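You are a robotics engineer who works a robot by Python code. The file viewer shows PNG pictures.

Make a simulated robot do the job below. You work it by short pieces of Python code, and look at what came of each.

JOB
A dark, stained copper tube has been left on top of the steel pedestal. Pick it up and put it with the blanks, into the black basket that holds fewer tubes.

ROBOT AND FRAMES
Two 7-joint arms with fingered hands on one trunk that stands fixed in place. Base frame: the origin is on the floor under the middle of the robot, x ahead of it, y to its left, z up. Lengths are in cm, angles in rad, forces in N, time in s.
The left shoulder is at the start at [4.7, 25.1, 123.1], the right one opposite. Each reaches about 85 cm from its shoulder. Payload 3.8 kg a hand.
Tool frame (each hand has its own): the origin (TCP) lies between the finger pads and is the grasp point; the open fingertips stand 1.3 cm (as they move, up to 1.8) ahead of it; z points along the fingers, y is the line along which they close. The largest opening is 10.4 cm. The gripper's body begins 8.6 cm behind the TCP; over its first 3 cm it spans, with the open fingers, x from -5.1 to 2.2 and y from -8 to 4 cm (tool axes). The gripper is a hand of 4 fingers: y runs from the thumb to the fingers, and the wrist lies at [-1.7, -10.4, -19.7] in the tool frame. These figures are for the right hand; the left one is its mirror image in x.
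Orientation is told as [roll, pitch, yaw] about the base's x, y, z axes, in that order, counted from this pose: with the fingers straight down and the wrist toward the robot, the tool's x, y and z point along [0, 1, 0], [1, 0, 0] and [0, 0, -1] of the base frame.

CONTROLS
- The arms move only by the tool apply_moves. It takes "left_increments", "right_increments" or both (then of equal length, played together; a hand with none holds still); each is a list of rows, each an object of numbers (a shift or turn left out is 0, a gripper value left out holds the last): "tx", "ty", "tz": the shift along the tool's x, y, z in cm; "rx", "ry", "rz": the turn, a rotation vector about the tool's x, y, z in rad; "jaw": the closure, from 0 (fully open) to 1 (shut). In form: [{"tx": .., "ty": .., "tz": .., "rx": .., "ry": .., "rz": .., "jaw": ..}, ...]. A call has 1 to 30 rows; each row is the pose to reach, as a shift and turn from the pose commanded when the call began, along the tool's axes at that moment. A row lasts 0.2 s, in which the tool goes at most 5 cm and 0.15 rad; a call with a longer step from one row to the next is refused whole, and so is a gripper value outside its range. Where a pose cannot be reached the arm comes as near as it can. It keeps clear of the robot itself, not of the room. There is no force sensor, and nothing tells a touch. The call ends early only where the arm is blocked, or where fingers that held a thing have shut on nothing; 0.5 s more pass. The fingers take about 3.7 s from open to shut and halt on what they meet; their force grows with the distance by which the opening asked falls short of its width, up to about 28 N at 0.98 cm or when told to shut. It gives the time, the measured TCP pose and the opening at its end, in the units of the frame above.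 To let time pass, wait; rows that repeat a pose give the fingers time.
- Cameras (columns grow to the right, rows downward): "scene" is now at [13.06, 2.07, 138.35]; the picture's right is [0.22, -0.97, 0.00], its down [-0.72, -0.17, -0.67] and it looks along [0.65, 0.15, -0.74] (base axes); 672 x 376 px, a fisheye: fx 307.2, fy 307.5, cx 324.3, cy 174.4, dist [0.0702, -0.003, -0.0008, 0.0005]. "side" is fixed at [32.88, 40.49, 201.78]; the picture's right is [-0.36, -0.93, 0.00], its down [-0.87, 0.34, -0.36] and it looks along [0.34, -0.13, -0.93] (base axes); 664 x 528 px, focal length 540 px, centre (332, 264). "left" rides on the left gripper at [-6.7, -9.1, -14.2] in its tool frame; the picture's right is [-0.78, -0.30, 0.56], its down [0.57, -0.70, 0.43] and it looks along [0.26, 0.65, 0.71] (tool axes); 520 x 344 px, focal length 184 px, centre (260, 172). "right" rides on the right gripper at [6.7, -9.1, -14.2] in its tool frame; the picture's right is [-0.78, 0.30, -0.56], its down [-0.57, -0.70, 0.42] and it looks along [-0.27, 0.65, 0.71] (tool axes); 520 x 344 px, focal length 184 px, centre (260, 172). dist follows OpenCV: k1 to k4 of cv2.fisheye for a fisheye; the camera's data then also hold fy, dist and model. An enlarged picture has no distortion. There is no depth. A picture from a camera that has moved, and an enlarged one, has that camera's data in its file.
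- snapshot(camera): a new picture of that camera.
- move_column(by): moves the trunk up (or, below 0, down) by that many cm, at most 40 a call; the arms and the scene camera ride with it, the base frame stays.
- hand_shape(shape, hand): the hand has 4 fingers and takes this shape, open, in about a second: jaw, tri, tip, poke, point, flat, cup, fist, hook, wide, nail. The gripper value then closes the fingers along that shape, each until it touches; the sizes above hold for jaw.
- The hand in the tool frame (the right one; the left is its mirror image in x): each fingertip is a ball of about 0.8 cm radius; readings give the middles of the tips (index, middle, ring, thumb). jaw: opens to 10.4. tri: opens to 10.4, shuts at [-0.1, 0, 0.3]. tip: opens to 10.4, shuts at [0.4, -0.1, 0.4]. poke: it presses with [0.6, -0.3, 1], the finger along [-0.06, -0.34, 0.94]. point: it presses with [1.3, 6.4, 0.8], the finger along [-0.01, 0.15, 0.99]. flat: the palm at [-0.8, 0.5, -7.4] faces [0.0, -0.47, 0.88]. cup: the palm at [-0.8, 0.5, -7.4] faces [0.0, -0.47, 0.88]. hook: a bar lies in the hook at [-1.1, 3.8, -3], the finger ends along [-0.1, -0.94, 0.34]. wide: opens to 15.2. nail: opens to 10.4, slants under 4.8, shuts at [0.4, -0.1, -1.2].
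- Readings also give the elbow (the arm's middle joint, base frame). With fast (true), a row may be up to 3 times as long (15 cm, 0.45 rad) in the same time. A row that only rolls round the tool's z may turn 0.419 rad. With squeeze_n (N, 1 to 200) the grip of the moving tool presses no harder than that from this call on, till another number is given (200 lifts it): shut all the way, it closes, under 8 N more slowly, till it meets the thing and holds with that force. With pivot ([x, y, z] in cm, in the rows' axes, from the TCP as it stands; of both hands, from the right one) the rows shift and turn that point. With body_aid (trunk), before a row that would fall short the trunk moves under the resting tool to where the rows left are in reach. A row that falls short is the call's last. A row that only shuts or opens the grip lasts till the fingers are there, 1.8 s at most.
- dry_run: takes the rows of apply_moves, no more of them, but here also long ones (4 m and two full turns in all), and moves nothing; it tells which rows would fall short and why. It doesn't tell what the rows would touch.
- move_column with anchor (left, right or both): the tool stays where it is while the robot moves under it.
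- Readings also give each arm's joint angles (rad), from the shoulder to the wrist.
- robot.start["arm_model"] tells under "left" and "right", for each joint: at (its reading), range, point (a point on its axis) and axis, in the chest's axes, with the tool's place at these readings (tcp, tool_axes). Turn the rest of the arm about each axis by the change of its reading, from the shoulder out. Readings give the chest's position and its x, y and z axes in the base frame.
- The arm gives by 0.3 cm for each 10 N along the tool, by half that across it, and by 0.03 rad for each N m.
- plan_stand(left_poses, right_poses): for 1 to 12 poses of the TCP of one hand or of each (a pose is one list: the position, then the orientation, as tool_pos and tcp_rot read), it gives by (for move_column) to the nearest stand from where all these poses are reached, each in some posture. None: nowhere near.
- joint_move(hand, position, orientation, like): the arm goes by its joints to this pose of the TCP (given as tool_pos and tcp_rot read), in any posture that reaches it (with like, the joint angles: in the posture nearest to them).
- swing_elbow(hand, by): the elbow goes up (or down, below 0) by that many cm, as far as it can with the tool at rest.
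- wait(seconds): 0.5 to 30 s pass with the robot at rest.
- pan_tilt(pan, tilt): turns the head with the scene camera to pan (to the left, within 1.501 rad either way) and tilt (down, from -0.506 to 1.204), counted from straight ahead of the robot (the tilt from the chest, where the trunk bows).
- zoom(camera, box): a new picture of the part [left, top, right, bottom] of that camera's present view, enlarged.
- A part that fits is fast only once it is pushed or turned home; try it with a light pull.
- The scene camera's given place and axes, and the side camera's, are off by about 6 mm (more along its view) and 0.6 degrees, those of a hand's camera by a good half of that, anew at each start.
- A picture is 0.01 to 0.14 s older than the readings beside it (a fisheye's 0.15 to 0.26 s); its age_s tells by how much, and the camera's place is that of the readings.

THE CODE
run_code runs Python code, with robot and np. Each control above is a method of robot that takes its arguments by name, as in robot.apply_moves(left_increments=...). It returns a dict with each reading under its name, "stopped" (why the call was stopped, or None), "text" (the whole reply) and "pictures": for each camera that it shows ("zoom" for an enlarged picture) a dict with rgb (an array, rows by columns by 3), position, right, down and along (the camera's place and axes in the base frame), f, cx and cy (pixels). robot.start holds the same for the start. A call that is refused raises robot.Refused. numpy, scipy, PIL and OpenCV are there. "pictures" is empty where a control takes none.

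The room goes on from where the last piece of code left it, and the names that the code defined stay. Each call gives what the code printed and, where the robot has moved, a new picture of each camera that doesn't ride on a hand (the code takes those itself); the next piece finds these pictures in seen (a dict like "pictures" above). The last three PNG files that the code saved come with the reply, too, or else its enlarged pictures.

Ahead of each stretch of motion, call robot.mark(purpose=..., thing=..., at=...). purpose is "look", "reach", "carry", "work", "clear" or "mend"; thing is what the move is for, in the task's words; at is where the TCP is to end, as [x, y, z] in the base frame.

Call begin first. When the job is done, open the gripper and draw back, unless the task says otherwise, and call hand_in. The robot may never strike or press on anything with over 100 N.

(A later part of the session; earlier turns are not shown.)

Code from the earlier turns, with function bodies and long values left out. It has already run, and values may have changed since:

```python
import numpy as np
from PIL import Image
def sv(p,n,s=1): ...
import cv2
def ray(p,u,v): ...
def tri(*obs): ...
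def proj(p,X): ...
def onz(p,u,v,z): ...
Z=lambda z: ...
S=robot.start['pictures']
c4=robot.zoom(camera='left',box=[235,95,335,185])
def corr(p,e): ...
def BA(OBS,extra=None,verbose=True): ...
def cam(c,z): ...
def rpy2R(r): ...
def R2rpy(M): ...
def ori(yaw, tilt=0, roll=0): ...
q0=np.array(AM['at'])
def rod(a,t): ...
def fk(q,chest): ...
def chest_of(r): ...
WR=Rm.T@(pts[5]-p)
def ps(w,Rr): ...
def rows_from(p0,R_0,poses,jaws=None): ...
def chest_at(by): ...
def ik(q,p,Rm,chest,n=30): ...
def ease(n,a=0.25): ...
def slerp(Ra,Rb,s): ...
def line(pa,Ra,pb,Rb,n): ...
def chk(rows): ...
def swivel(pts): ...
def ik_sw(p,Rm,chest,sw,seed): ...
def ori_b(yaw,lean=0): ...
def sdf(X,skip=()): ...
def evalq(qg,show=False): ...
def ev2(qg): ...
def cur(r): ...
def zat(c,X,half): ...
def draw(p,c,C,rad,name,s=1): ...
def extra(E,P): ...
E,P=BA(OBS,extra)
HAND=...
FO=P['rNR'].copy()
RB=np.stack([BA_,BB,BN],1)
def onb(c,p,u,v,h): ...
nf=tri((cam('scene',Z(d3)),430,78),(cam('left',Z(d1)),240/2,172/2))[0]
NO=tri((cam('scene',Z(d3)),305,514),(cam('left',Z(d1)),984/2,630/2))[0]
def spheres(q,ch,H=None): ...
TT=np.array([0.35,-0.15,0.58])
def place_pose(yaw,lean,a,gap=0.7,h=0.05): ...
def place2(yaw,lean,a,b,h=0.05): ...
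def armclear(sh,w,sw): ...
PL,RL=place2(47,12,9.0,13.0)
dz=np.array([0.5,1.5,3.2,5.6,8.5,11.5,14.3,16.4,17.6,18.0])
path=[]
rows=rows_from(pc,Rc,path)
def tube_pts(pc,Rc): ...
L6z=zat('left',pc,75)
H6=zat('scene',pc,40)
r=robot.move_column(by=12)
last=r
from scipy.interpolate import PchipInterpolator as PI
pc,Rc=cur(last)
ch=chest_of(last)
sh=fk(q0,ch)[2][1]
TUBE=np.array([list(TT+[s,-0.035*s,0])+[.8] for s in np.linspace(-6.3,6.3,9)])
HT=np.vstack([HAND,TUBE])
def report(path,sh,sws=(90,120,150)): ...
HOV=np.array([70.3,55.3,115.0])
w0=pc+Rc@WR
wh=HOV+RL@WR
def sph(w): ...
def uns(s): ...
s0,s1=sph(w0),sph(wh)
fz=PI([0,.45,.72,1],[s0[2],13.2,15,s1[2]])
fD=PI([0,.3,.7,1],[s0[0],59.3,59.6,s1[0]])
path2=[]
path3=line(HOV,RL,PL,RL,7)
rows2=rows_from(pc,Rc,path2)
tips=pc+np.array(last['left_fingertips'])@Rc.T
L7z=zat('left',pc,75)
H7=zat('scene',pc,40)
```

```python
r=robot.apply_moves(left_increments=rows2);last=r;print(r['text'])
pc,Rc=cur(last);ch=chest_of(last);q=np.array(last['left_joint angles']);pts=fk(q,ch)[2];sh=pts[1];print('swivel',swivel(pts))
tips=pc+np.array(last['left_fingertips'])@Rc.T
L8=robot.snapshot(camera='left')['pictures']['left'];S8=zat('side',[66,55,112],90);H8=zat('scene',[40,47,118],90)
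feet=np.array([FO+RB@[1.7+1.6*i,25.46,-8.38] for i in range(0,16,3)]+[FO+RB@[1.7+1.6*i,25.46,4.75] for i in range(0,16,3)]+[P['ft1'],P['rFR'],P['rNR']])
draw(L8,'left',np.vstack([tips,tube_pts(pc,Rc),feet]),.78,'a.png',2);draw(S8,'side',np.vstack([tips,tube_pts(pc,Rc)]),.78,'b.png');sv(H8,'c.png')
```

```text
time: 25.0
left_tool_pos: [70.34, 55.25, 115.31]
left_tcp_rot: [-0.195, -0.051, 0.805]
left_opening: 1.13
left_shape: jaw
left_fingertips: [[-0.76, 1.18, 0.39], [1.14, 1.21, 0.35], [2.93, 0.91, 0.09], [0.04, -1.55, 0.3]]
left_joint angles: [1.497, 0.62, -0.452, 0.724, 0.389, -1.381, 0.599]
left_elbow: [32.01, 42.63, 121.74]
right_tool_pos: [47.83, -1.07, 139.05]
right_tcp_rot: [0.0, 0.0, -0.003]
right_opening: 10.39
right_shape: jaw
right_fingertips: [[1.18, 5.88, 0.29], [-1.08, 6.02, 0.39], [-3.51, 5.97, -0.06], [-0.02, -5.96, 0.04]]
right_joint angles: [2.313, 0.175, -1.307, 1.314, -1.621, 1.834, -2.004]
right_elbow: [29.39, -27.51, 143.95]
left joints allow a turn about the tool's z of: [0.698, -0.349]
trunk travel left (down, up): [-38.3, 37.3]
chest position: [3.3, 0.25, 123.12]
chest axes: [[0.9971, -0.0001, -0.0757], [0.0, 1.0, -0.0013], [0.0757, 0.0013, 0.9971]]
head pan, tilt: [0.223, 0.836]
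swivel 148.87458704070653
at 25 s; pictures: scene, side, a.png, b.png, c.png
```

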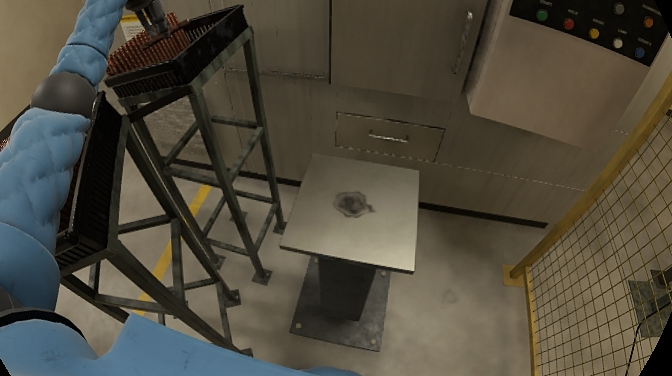

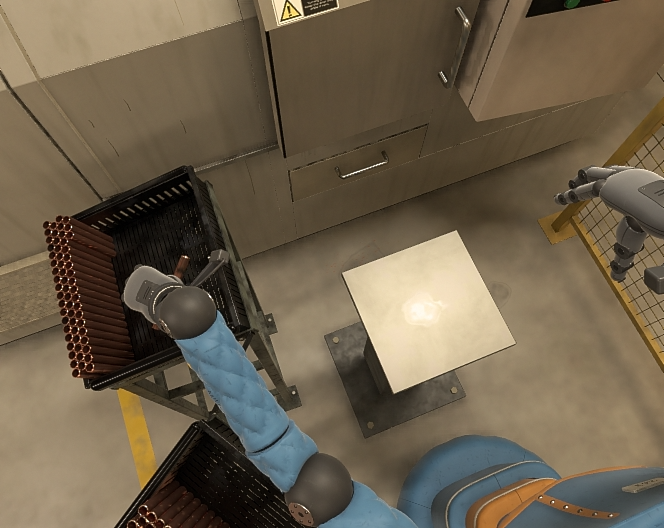

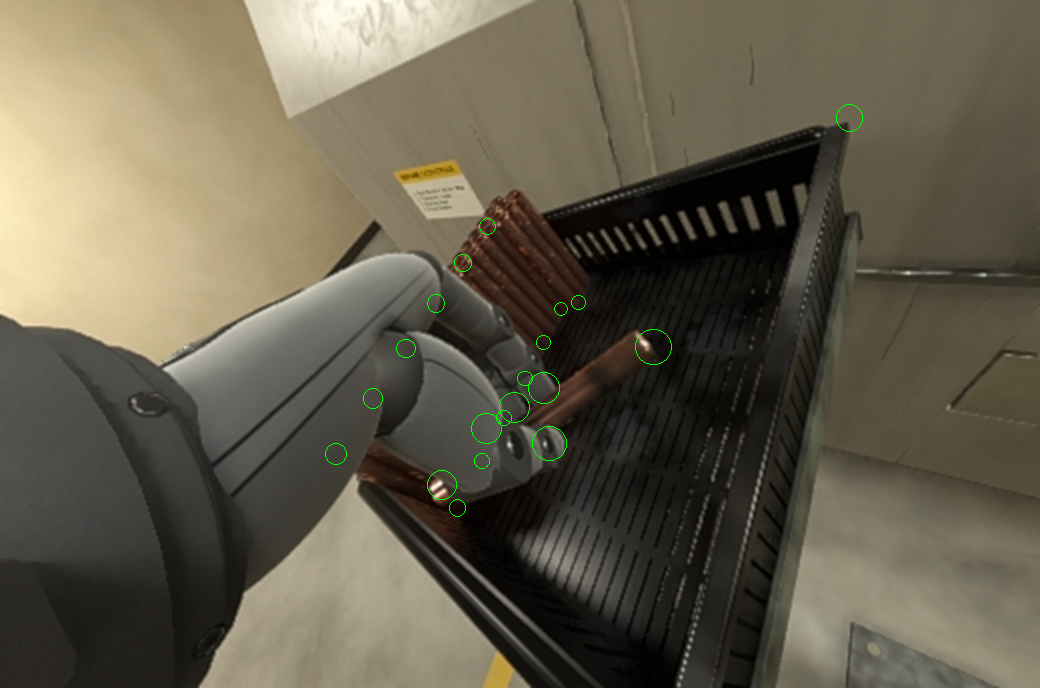

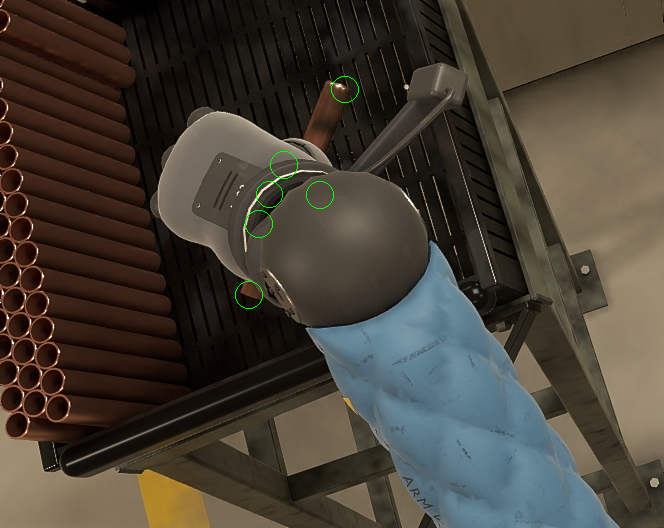

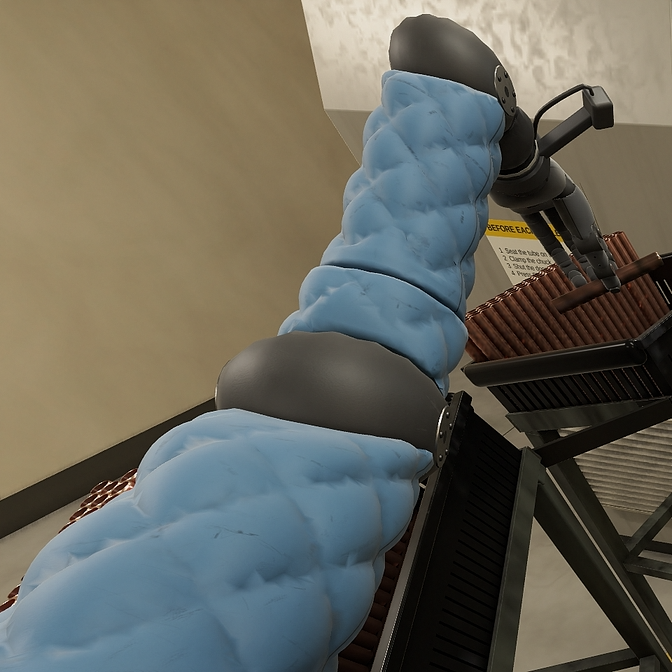

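```python
La=zat('left',P['rFR'],30);Lb=zat('left',(P['ft1']+P['t4'])/2,45);Se=zat('side',last['left_elbow'],70)
draw(La,'left',np.array([P['rFR']]),.1,'a.png',2);draw(Lb,'left',np.array([P['ft1'],P['ft2'],P['t4']]),.15,'b.png',2)
C,r_,*_=spheres(q,ch);draw(Se,'side',np.vstack([C[len(HAND):][4:18:2],NO,nf]),np.r_[r_[len(HAND):][4:18:2],.2,.2],'c.png')
```

```text
at 25 s; pictures: a.png, b.png, c.png
```

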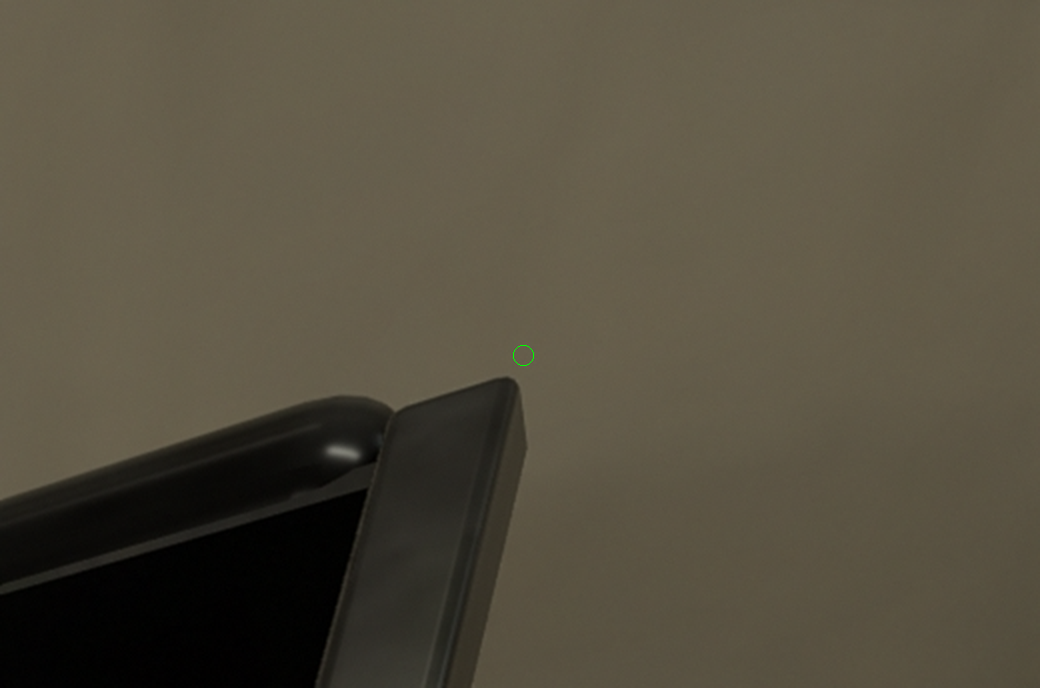

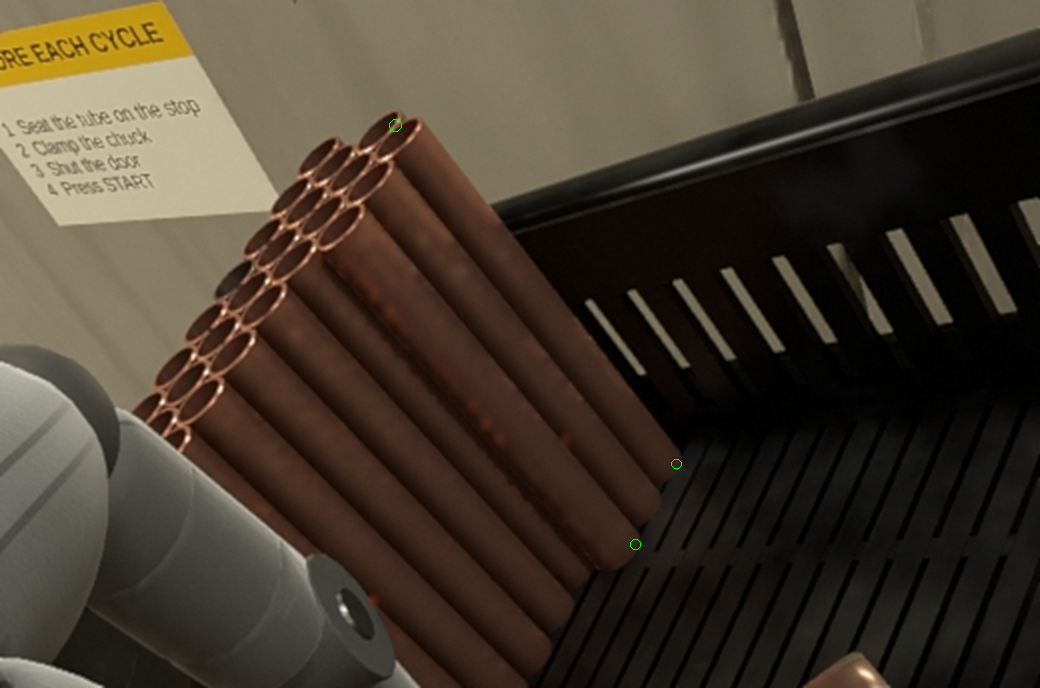

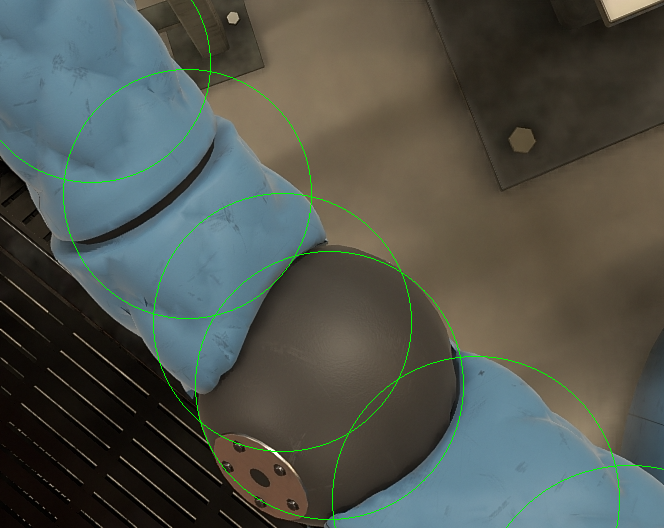

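```python
PL,RL=place2(47,12,9.3,12.7,h=-0.05)
for sw in(140,155,170):
    q2,e=ik_sw(PL,RL,ch,sw,q);C,r_,_,_,pp=spheres(q2,ch);d,n=sdf(C);d=(d-r_)[len(HAND):];print(q2.round(2),round(e,4),pp[3].round(1),d.min().round(1),d.argmin())
ss=[.05,.18,.36,.54,.70,.83,.92,.975,1]
path3=[(pc+(PL-pc)*s,slerp(Rc,RL,s)) for s in ss];report(path3[-2:],sh)
rows3=rows_from(pc,Rc,path3);t=robot.dry_run(left_increments=rows3)['text'];print(chk(rows3),t)
if t.startswith('every row'):
    robot.mark(purpose='carry',thing='dark, stained copper tube',at=[float(v) for v in PL.round(1)])
    r=robot.apply_moves(left_increments=rows3);last=r;print(r['text'],PL)
    pc,Rc=cur(last);tips=pc+np.array(last['left_fingertips'])@Rc.T
    print('tube in basket frame',((tube_pts(pc,Rc)-FO)@RB).round(2))
    L9=zat('left',pc,90);S9=zat('side',[66,55,108],90)
    Image.fromarray((255*(L9['rgb']/255.)**.55).astype('uint8')).resize((1040,688),Image.LANCZOS).save('a.png');sv(S9,'b.png')
```

```text
[ 1.34  0.63 -0.54  0.62  0.48 -1.11  0.65] 0.0 [ 31.5  42.8 117.4] 2.4 10
[ 1.3   0.56 -0.27  0.62  0.27 -1.14  0.57] 0.0 [ 32.1  41.5 116.4] 2.3 10
[ 1.29  0.48 -0.01  0.62  0.06 -1.16  0.48] 0.0 [ 32.8  40.1 115.9] 3.1 10
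[ 71.4  56.4 103.6] [-0.19 -0.05  0.81] w [ 59.6  51.9 122. ] D 60.8 hand 1.9 16 f_near [6.3, 3.6, 2.3]
[ 71.4  56.4 103.3] [-0.19 -0.05  0.81] w [ 59.6  51.9 121.7] D 60.9 hand 1.7 16 f_near [6.0, 3.5, 2.2]
(np.float64(2.18), np.float64(0.001)) every row is in reach
left fingertips at the last pose, as now bent (base frame): [[72.7, 56.8, 102.9], [71.3, 58.1, 102.6], [69.8, 59.3, 102.6], [70.2, 55.4, 102.7]]
time: 27.2
left_tool_pos: [71.15, 56.67, 103.33]
left_tcp_rot: [-0.193, -0.05, 0.814]
left_opening: 1.15
left_shape: jaw
left_fingertips: [[-0.76, 1.18, 0.39], [1.14, 1.21, 0.35], [2.93, 0.91, 0.09], [-0.1, -1.6, 0.25]]
left_joint angles: [1.309, 0.625, -0.466, 0.658, 0.429, -1.143, 0.646]
left_elbow: [31.32, 43.23, 116.74]
right_tool_pos: [47.79, -1.1, 139.06]
right_tcp_rot: [0.0, 0.0, -0.003]
right_opening: 10.39
right_shape: jaw
right_fingertips: [[1.18, 5.88, 0.29], [-1.08, 6.02, 0.39], [-3.51, 5.97, -0.06], [-0.02, -5.96, 0.04]]
right_joint angles: [2.313, 0.173, -1.307, 1.312, -1.623, 1.834, -2.005]
right_elbow: [29.39, -27.51, 143.95]
left joints allow a turn about the tool's z of: [0.524, -0.349]
trunk travel left (down, up): [-38.3, 37.3]
chest position: [3.26, 0.21, 123.08]
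chest axes: [[0.9972, -0.0001, -0.0754], [0.0, 1.0, -0.001], [0.0754, 0.001, 0.9971]]
head pan, tilt: [0.223, 0.836] [ 71.37670634  56.44837167 103.30100738]
tube in basket frame [[13.86  8.47 -7.55]
 [ 4.28 17.32 -7.58]]
at 27 s; pictures: scene, side, a.png, b.png
```

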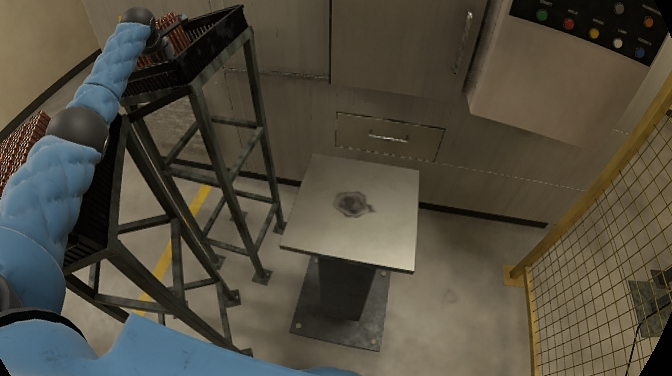

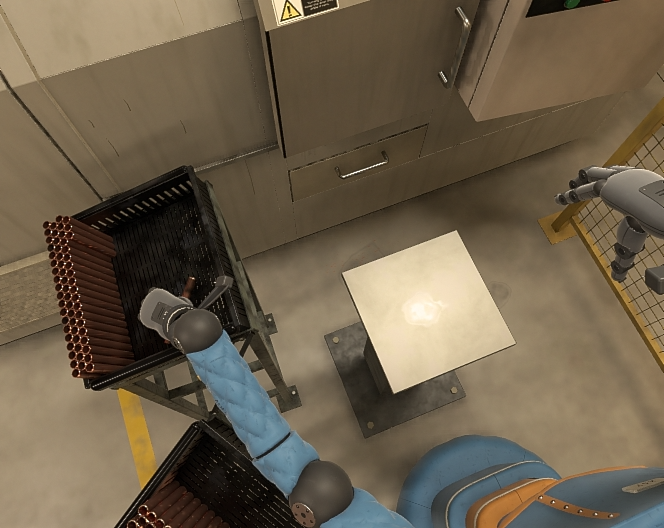

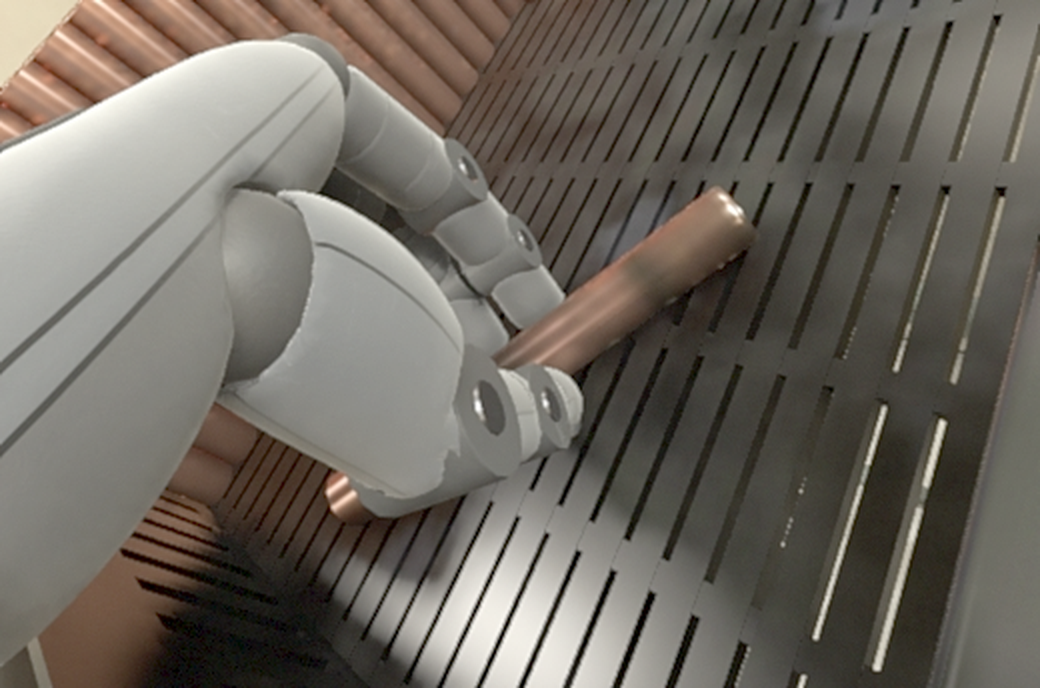

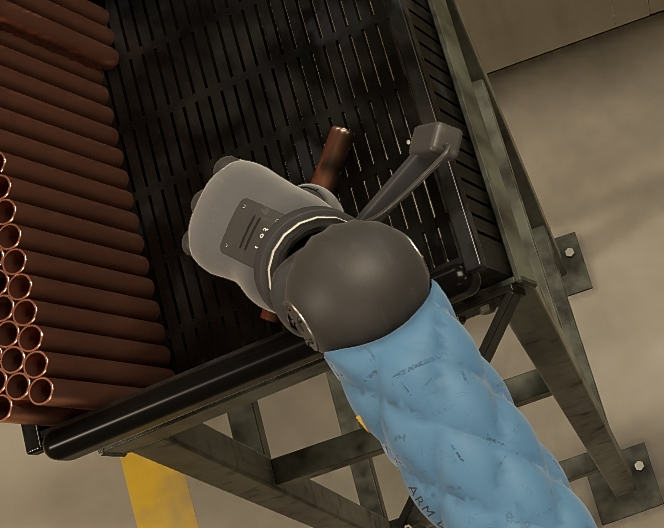

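```python
from scipy.interpolate import CubicSpline
END=np.array([62.5,40.5,127.0]);REND=ori(15)
kp=np.array([pc,pc+[-.2,-.4,5],pc+[-.9,-1.8,11.5],pc+[-3.8,-7.5,18.5],END]);t=np.r_[0,np.cumsum(np.linalg.norm(np.diff(kp,axis=0),axis=1))];t/=t[-1]
f=PI(t,kp)
path4=[]
for s in ease(12,.3):
    u=np.clip((s-.35)/.65,0,1);path4.append((f(s)+[0,0,.25*(1-s)],slerp(Rc,REND,u*u*(3-2*u))))
report(path4,sh,(130,150,170))
rel=[(pc,Rc),(pc+[0,0,.05],Rc),(pc+[0,0,.12],Rc),(pc+[0,0,.2],Rc),(pc+[0,0,.25],Rc)]
rows4=rows_from(pc,Rc,rel+path4,[.8,.75,.70,.66,.64]+[.64]*6+[.6,.55,.5,.45,.4,.35])
print(chk(rows4),robot.dry_run(left_increments=rows4)['text'])
```

```text
[ 71.1  56.7 104.1] [-0.19 -0.05  0.81] w [ 59.4  52.1 122.5] D 60.7 hand 2.2 30 f_near [2.9, 2.2, 3.0]
[ 71.1  56.6 105.7] [-0.19 -0.05  0.81] w [ 59.3  52.  124.1] D 60.7 hand 2.2 30 f_near [3.5, 2.7, 3.5]
[ 71.   56.3 108.4] [-0.19 -0.05  0.81] w [ 59.2  51.7 126.8] D 60.5 hand 2.2 30 f_near [4.7, 3.7, 4.3]
[ 70.7  55.7 112. ] [-0.19 -0.05  0.81] w [ 58.9  51.2 130.4] D 60.3 hand 2.0 30 f_near [6.3, 5.2, 5.7]
[ 70.1  54.7 115.5] [-0.19 -0.05  0.81] w [ 58.4  50.1 134. ] D 60.0 hand 3.4 30 f_near [7.8, 6.5, 6.8]
[ 69.1  52.6 118.6] [-0.17 -0.05  0.74] w [ 57.4  48.6 137.2] D 59.1 hand 5.2 22 f_right [8.6, 7.0, 7.4]
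[ 67.8  49.9 121.3] [-0.12 -0.04  0.61] w [ 56.2  46.8 140.1] D 58.2 hand 7.1 24 f_right [9.4, 7.5, 8.0]
[ 66.3  47.3 123.4] [-0.07 -0.03  0.46] w [ 55.1  45.1 142.6] D 57.4 hand 8.9 25 f_right [9.9, 8.2, 8.8]
[ 64.8  44.5 125.2] [-0.02 -0.01  0.33] w [ 54.   43.  144.7] D 56.5 hand 10.6 28 f_near [10.3, 8.7, 9.3]
[ 63.5  42.3 126.3] [-0.01 -0.    0.28] w [ 53.   41.2 145.9] D 55.5 hand 11.7 29 f_near [10.4, 8.9, 9.5]
[ 62.8  41.  126.8] [-0.   -0.    0.26] w [ 52.2  39.9 146.5] D 54.8 hand 12.3 29 f_near [10.4, 8.9, 9.6]
[ 62.5  40.5 127. ] [0.   0.   0.26] w [ 52.   39.4 146.7] D 54.5 hand 12.5 30 f_near [10.4, 8.9, 9.6]
(np.float64(4.01), np.float64(0.158)) every row is in reach
left fingertips at the last pose, as now bent (base frame): [[64.0, 39.9, 126.4], [63.5, 41.7, 126.4], [62.8, 43.5, 126.8], [61.2, 39.8, 126.6]]
at 27 s; pictures: scene, side
```

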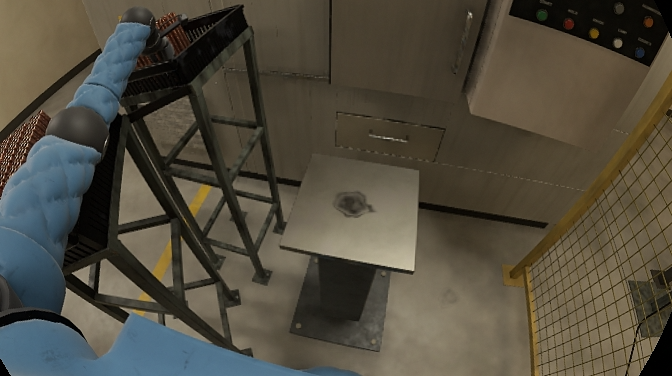

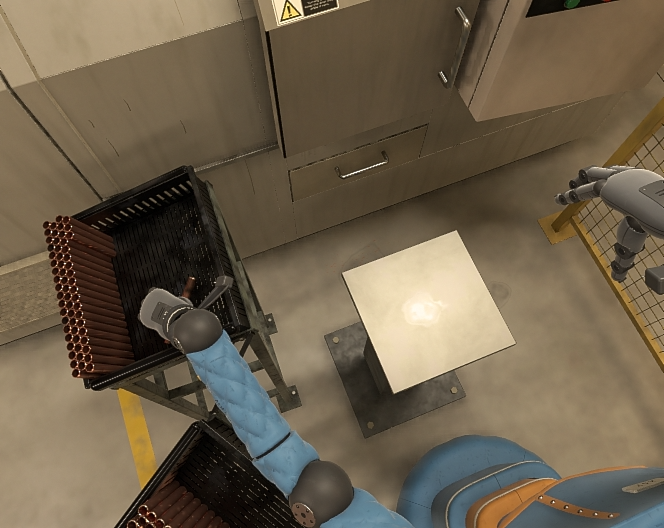

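```python
robot.mark(purpose='clear',thing='dark, stained copper tube',at=[float(v) for v in END])
r=robot.apply_moves(left_increments=rows_from(pc,Rc,[(pc-[0,0,.05],Rc),(pc,Rc),(pc+[0,0,.08],Rc),(pc+[0,0,.16],Rc)],[.8,.75,.70,.65]));last=r
print(r['stopped'],r['left_opening'],r['left_tool_pos'],r['left_fingertips'])
if r['left_opening']>2.8:
    pc,Rc=cur(last);REND=ori(23)
    kp=np.array([pc,pc+[-.2,-.4,5],pc+[-.9,-1.8,11.5],pc+[-3.8,-7.5,18.5],END]);t=np.r_[0,np.cumsum(np.linalg.norm(np.diff(kp,axis=0),axis=1))];t/=t[-1];f=PI(t,kp)
    path4=[]
    for s in ease(13,.3):
        u=np.clip((s-.35)/.65,0,1);path4.append((f(s),slerp(Rc,REND,u*u*(3-2*u))))
    rows4=rows_from(pc,Rc,path4,[.65]*5+[0.]*8);print(chk(rows4))
    r=robot.apply_moves(left_increments=rows4);last=r;print(r['text'])
S10=Z(robot.zoom(camera='side',box=[20,150,300,420]));L10=robot.snapshot(camera='left')['pictures']['left']
sv(S10,'a.png',2);sv(L10,'b.png',2)
```

```text
None 3.94 [71.25, 56.59, 103.67] [[-0.85, 2.64, 0.47], [1.09, 2.57, 0.37], [3.19, 2.58, 0.01], [-0.03, -3.08, 0.37]]
(np.float64(3.7), np.float64(0.112))
time: 32.8
left_tool_pos: [62.56, 40.43, 126.59]
left_tcp_rot: [0.005, 0.004, 0.405]
left_opening: 10.26
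left_shape: jaw
left_fingertips: [[-1.2, 5.61, 0.31], [1.08, 6.03, 0.4], [3.55, 5.98, 0.08], [-0.09, -6.0, 0.08]]
left_joint angles: [1.585, 0.59, -0.52, 1.232, 0.56, -1.934, 0.461]
left_elbow: [32.4, 41.61, 124.16]
right_tool_pos: [47.82, -1.06, 139.05]
right_tcp_rot: [0.0, 0.0, -0.003]
right_opening: 10.39
right_shape: jaw
right_fingertips: [[1.18, 5.88, 0.29], [-1.08, 6.02, 0.39], [-3.51, 5.97, -0.06], [-0.02, -5.96, 0.04]]
right_joint angles: [2.311, 0.173, -1.307, 1.314, -1.623, 1.833, -2.004]
right_elbow: [29.5, -27.89, 143.51]
left joints allow a turn about the tool's z of: [1.222, -1.222]
trunk travel left (down, up): [-38.3, 37.3]
chest position: [3.27, 0.22, 123.17]
chest axes: [[0.9972, -0.0001, -0.0752], [0.0, 1.0, -0.001], [0.0752, 0.001, 0.9972]]
head pan, tilt: [0.223, 0.836]
at 33 s; pictures: scene, side, a.png, b.png
```

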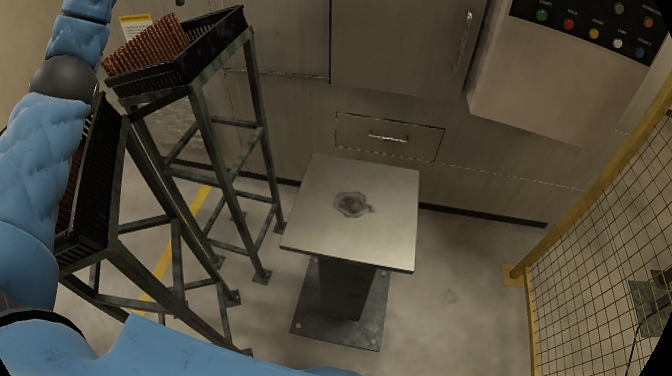

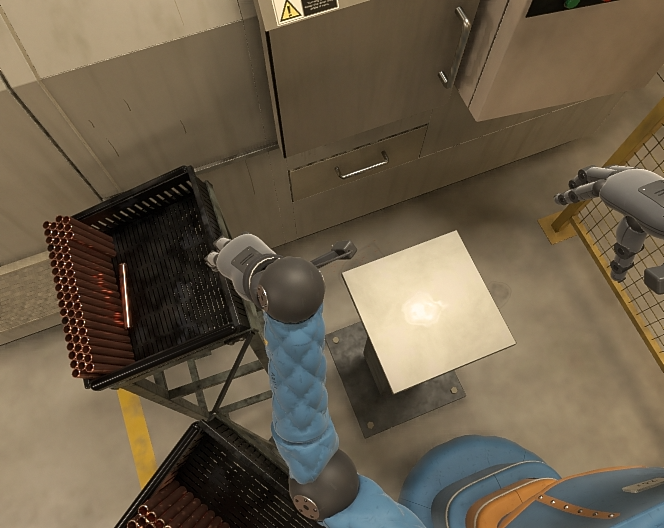

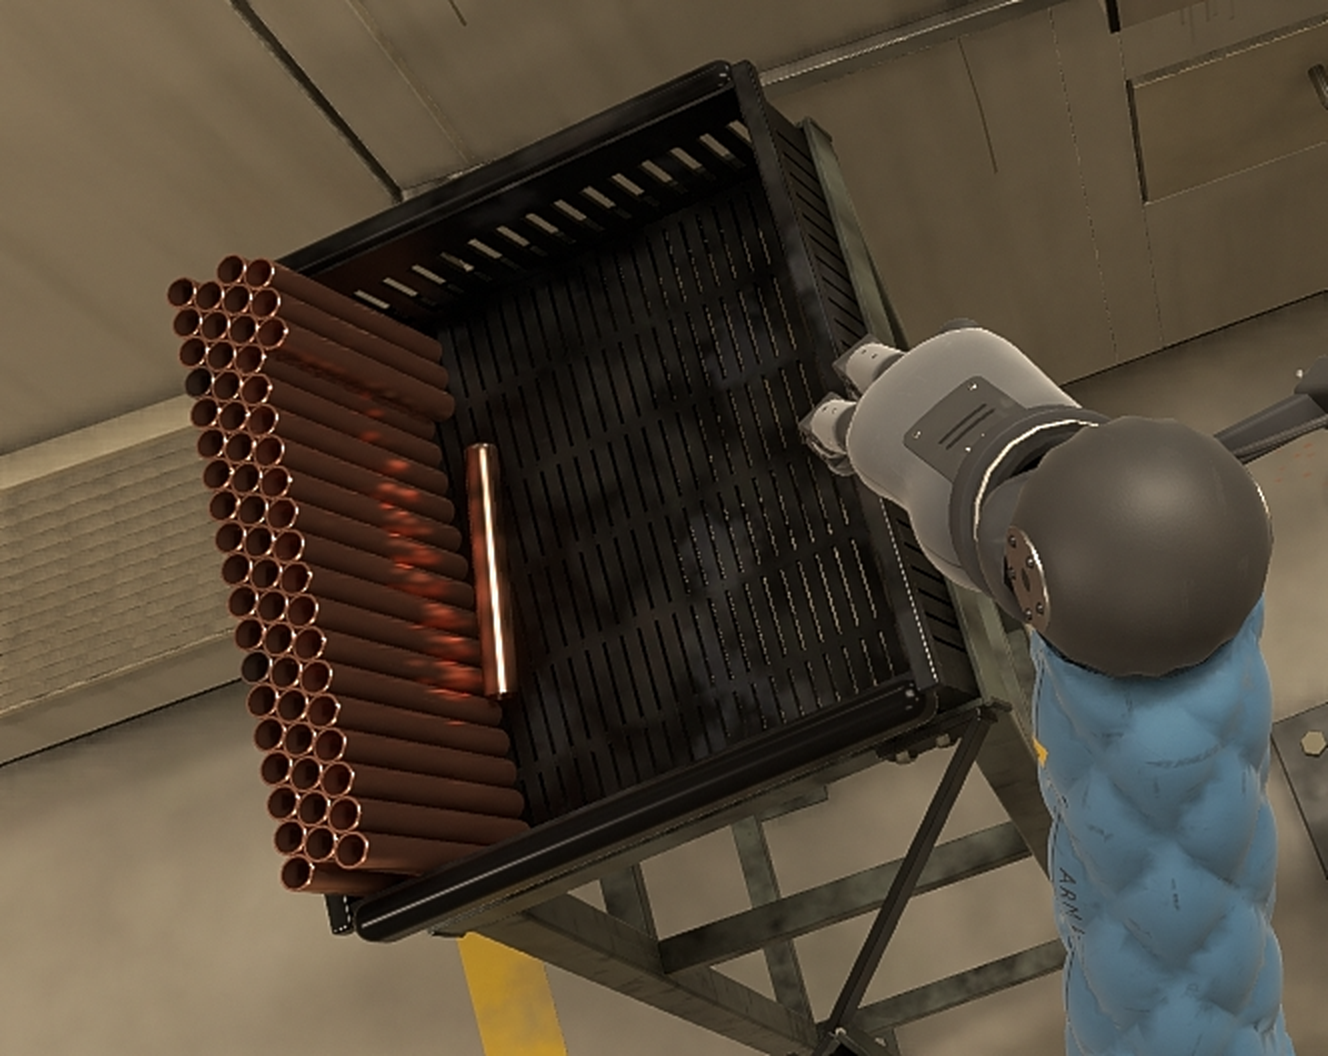

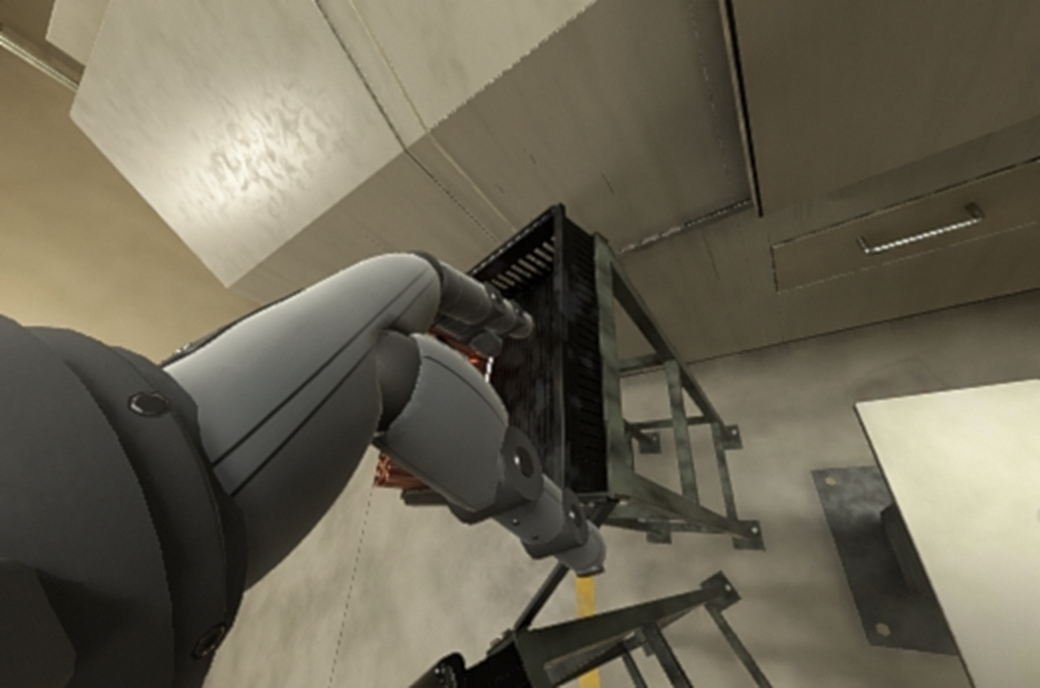

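```python
A=Z(robot.zoom(camera='side',box=[65,245,185,345]))
robot.wait(seconds=1.0)
B=Z(robot.zoom(camera='side',box=[65,245,185,345]))
Image.fromarray(np.hstack([A['rgb'],B['rgb']])).save('a.png')
print(np.abs(cv2.GaussianBlur(A['rgb'],(9,9),0).astype(int)-cv2.GaussianBlur(B['rgb'],(9,9),0)).max())
```

```text
3
at 34 s; pictures: scene, side, a.png
```

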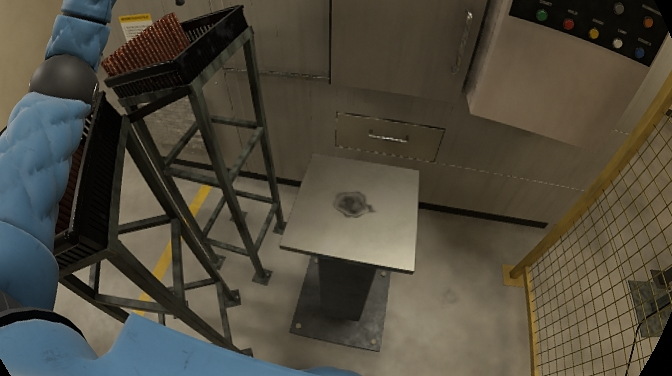

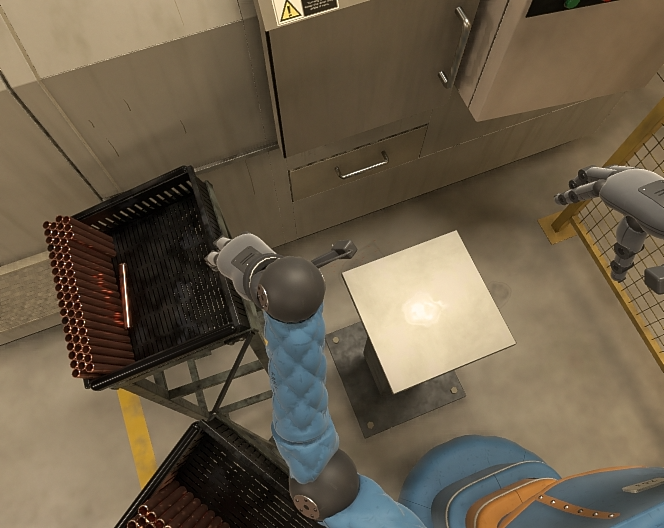

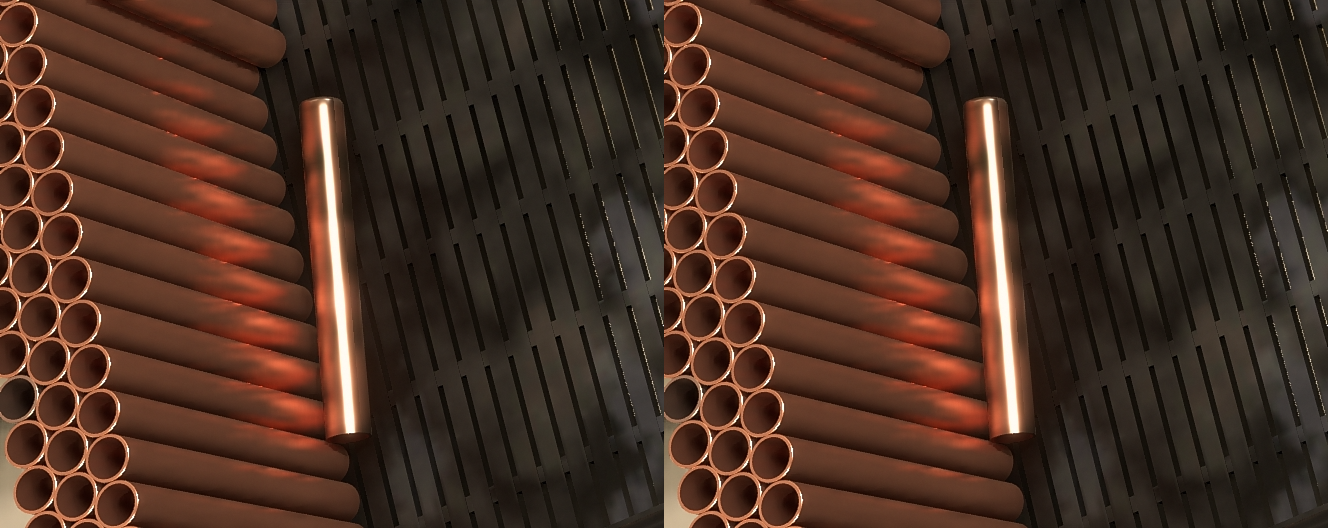

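Request:
hand_in()

```text
Handed in.
```

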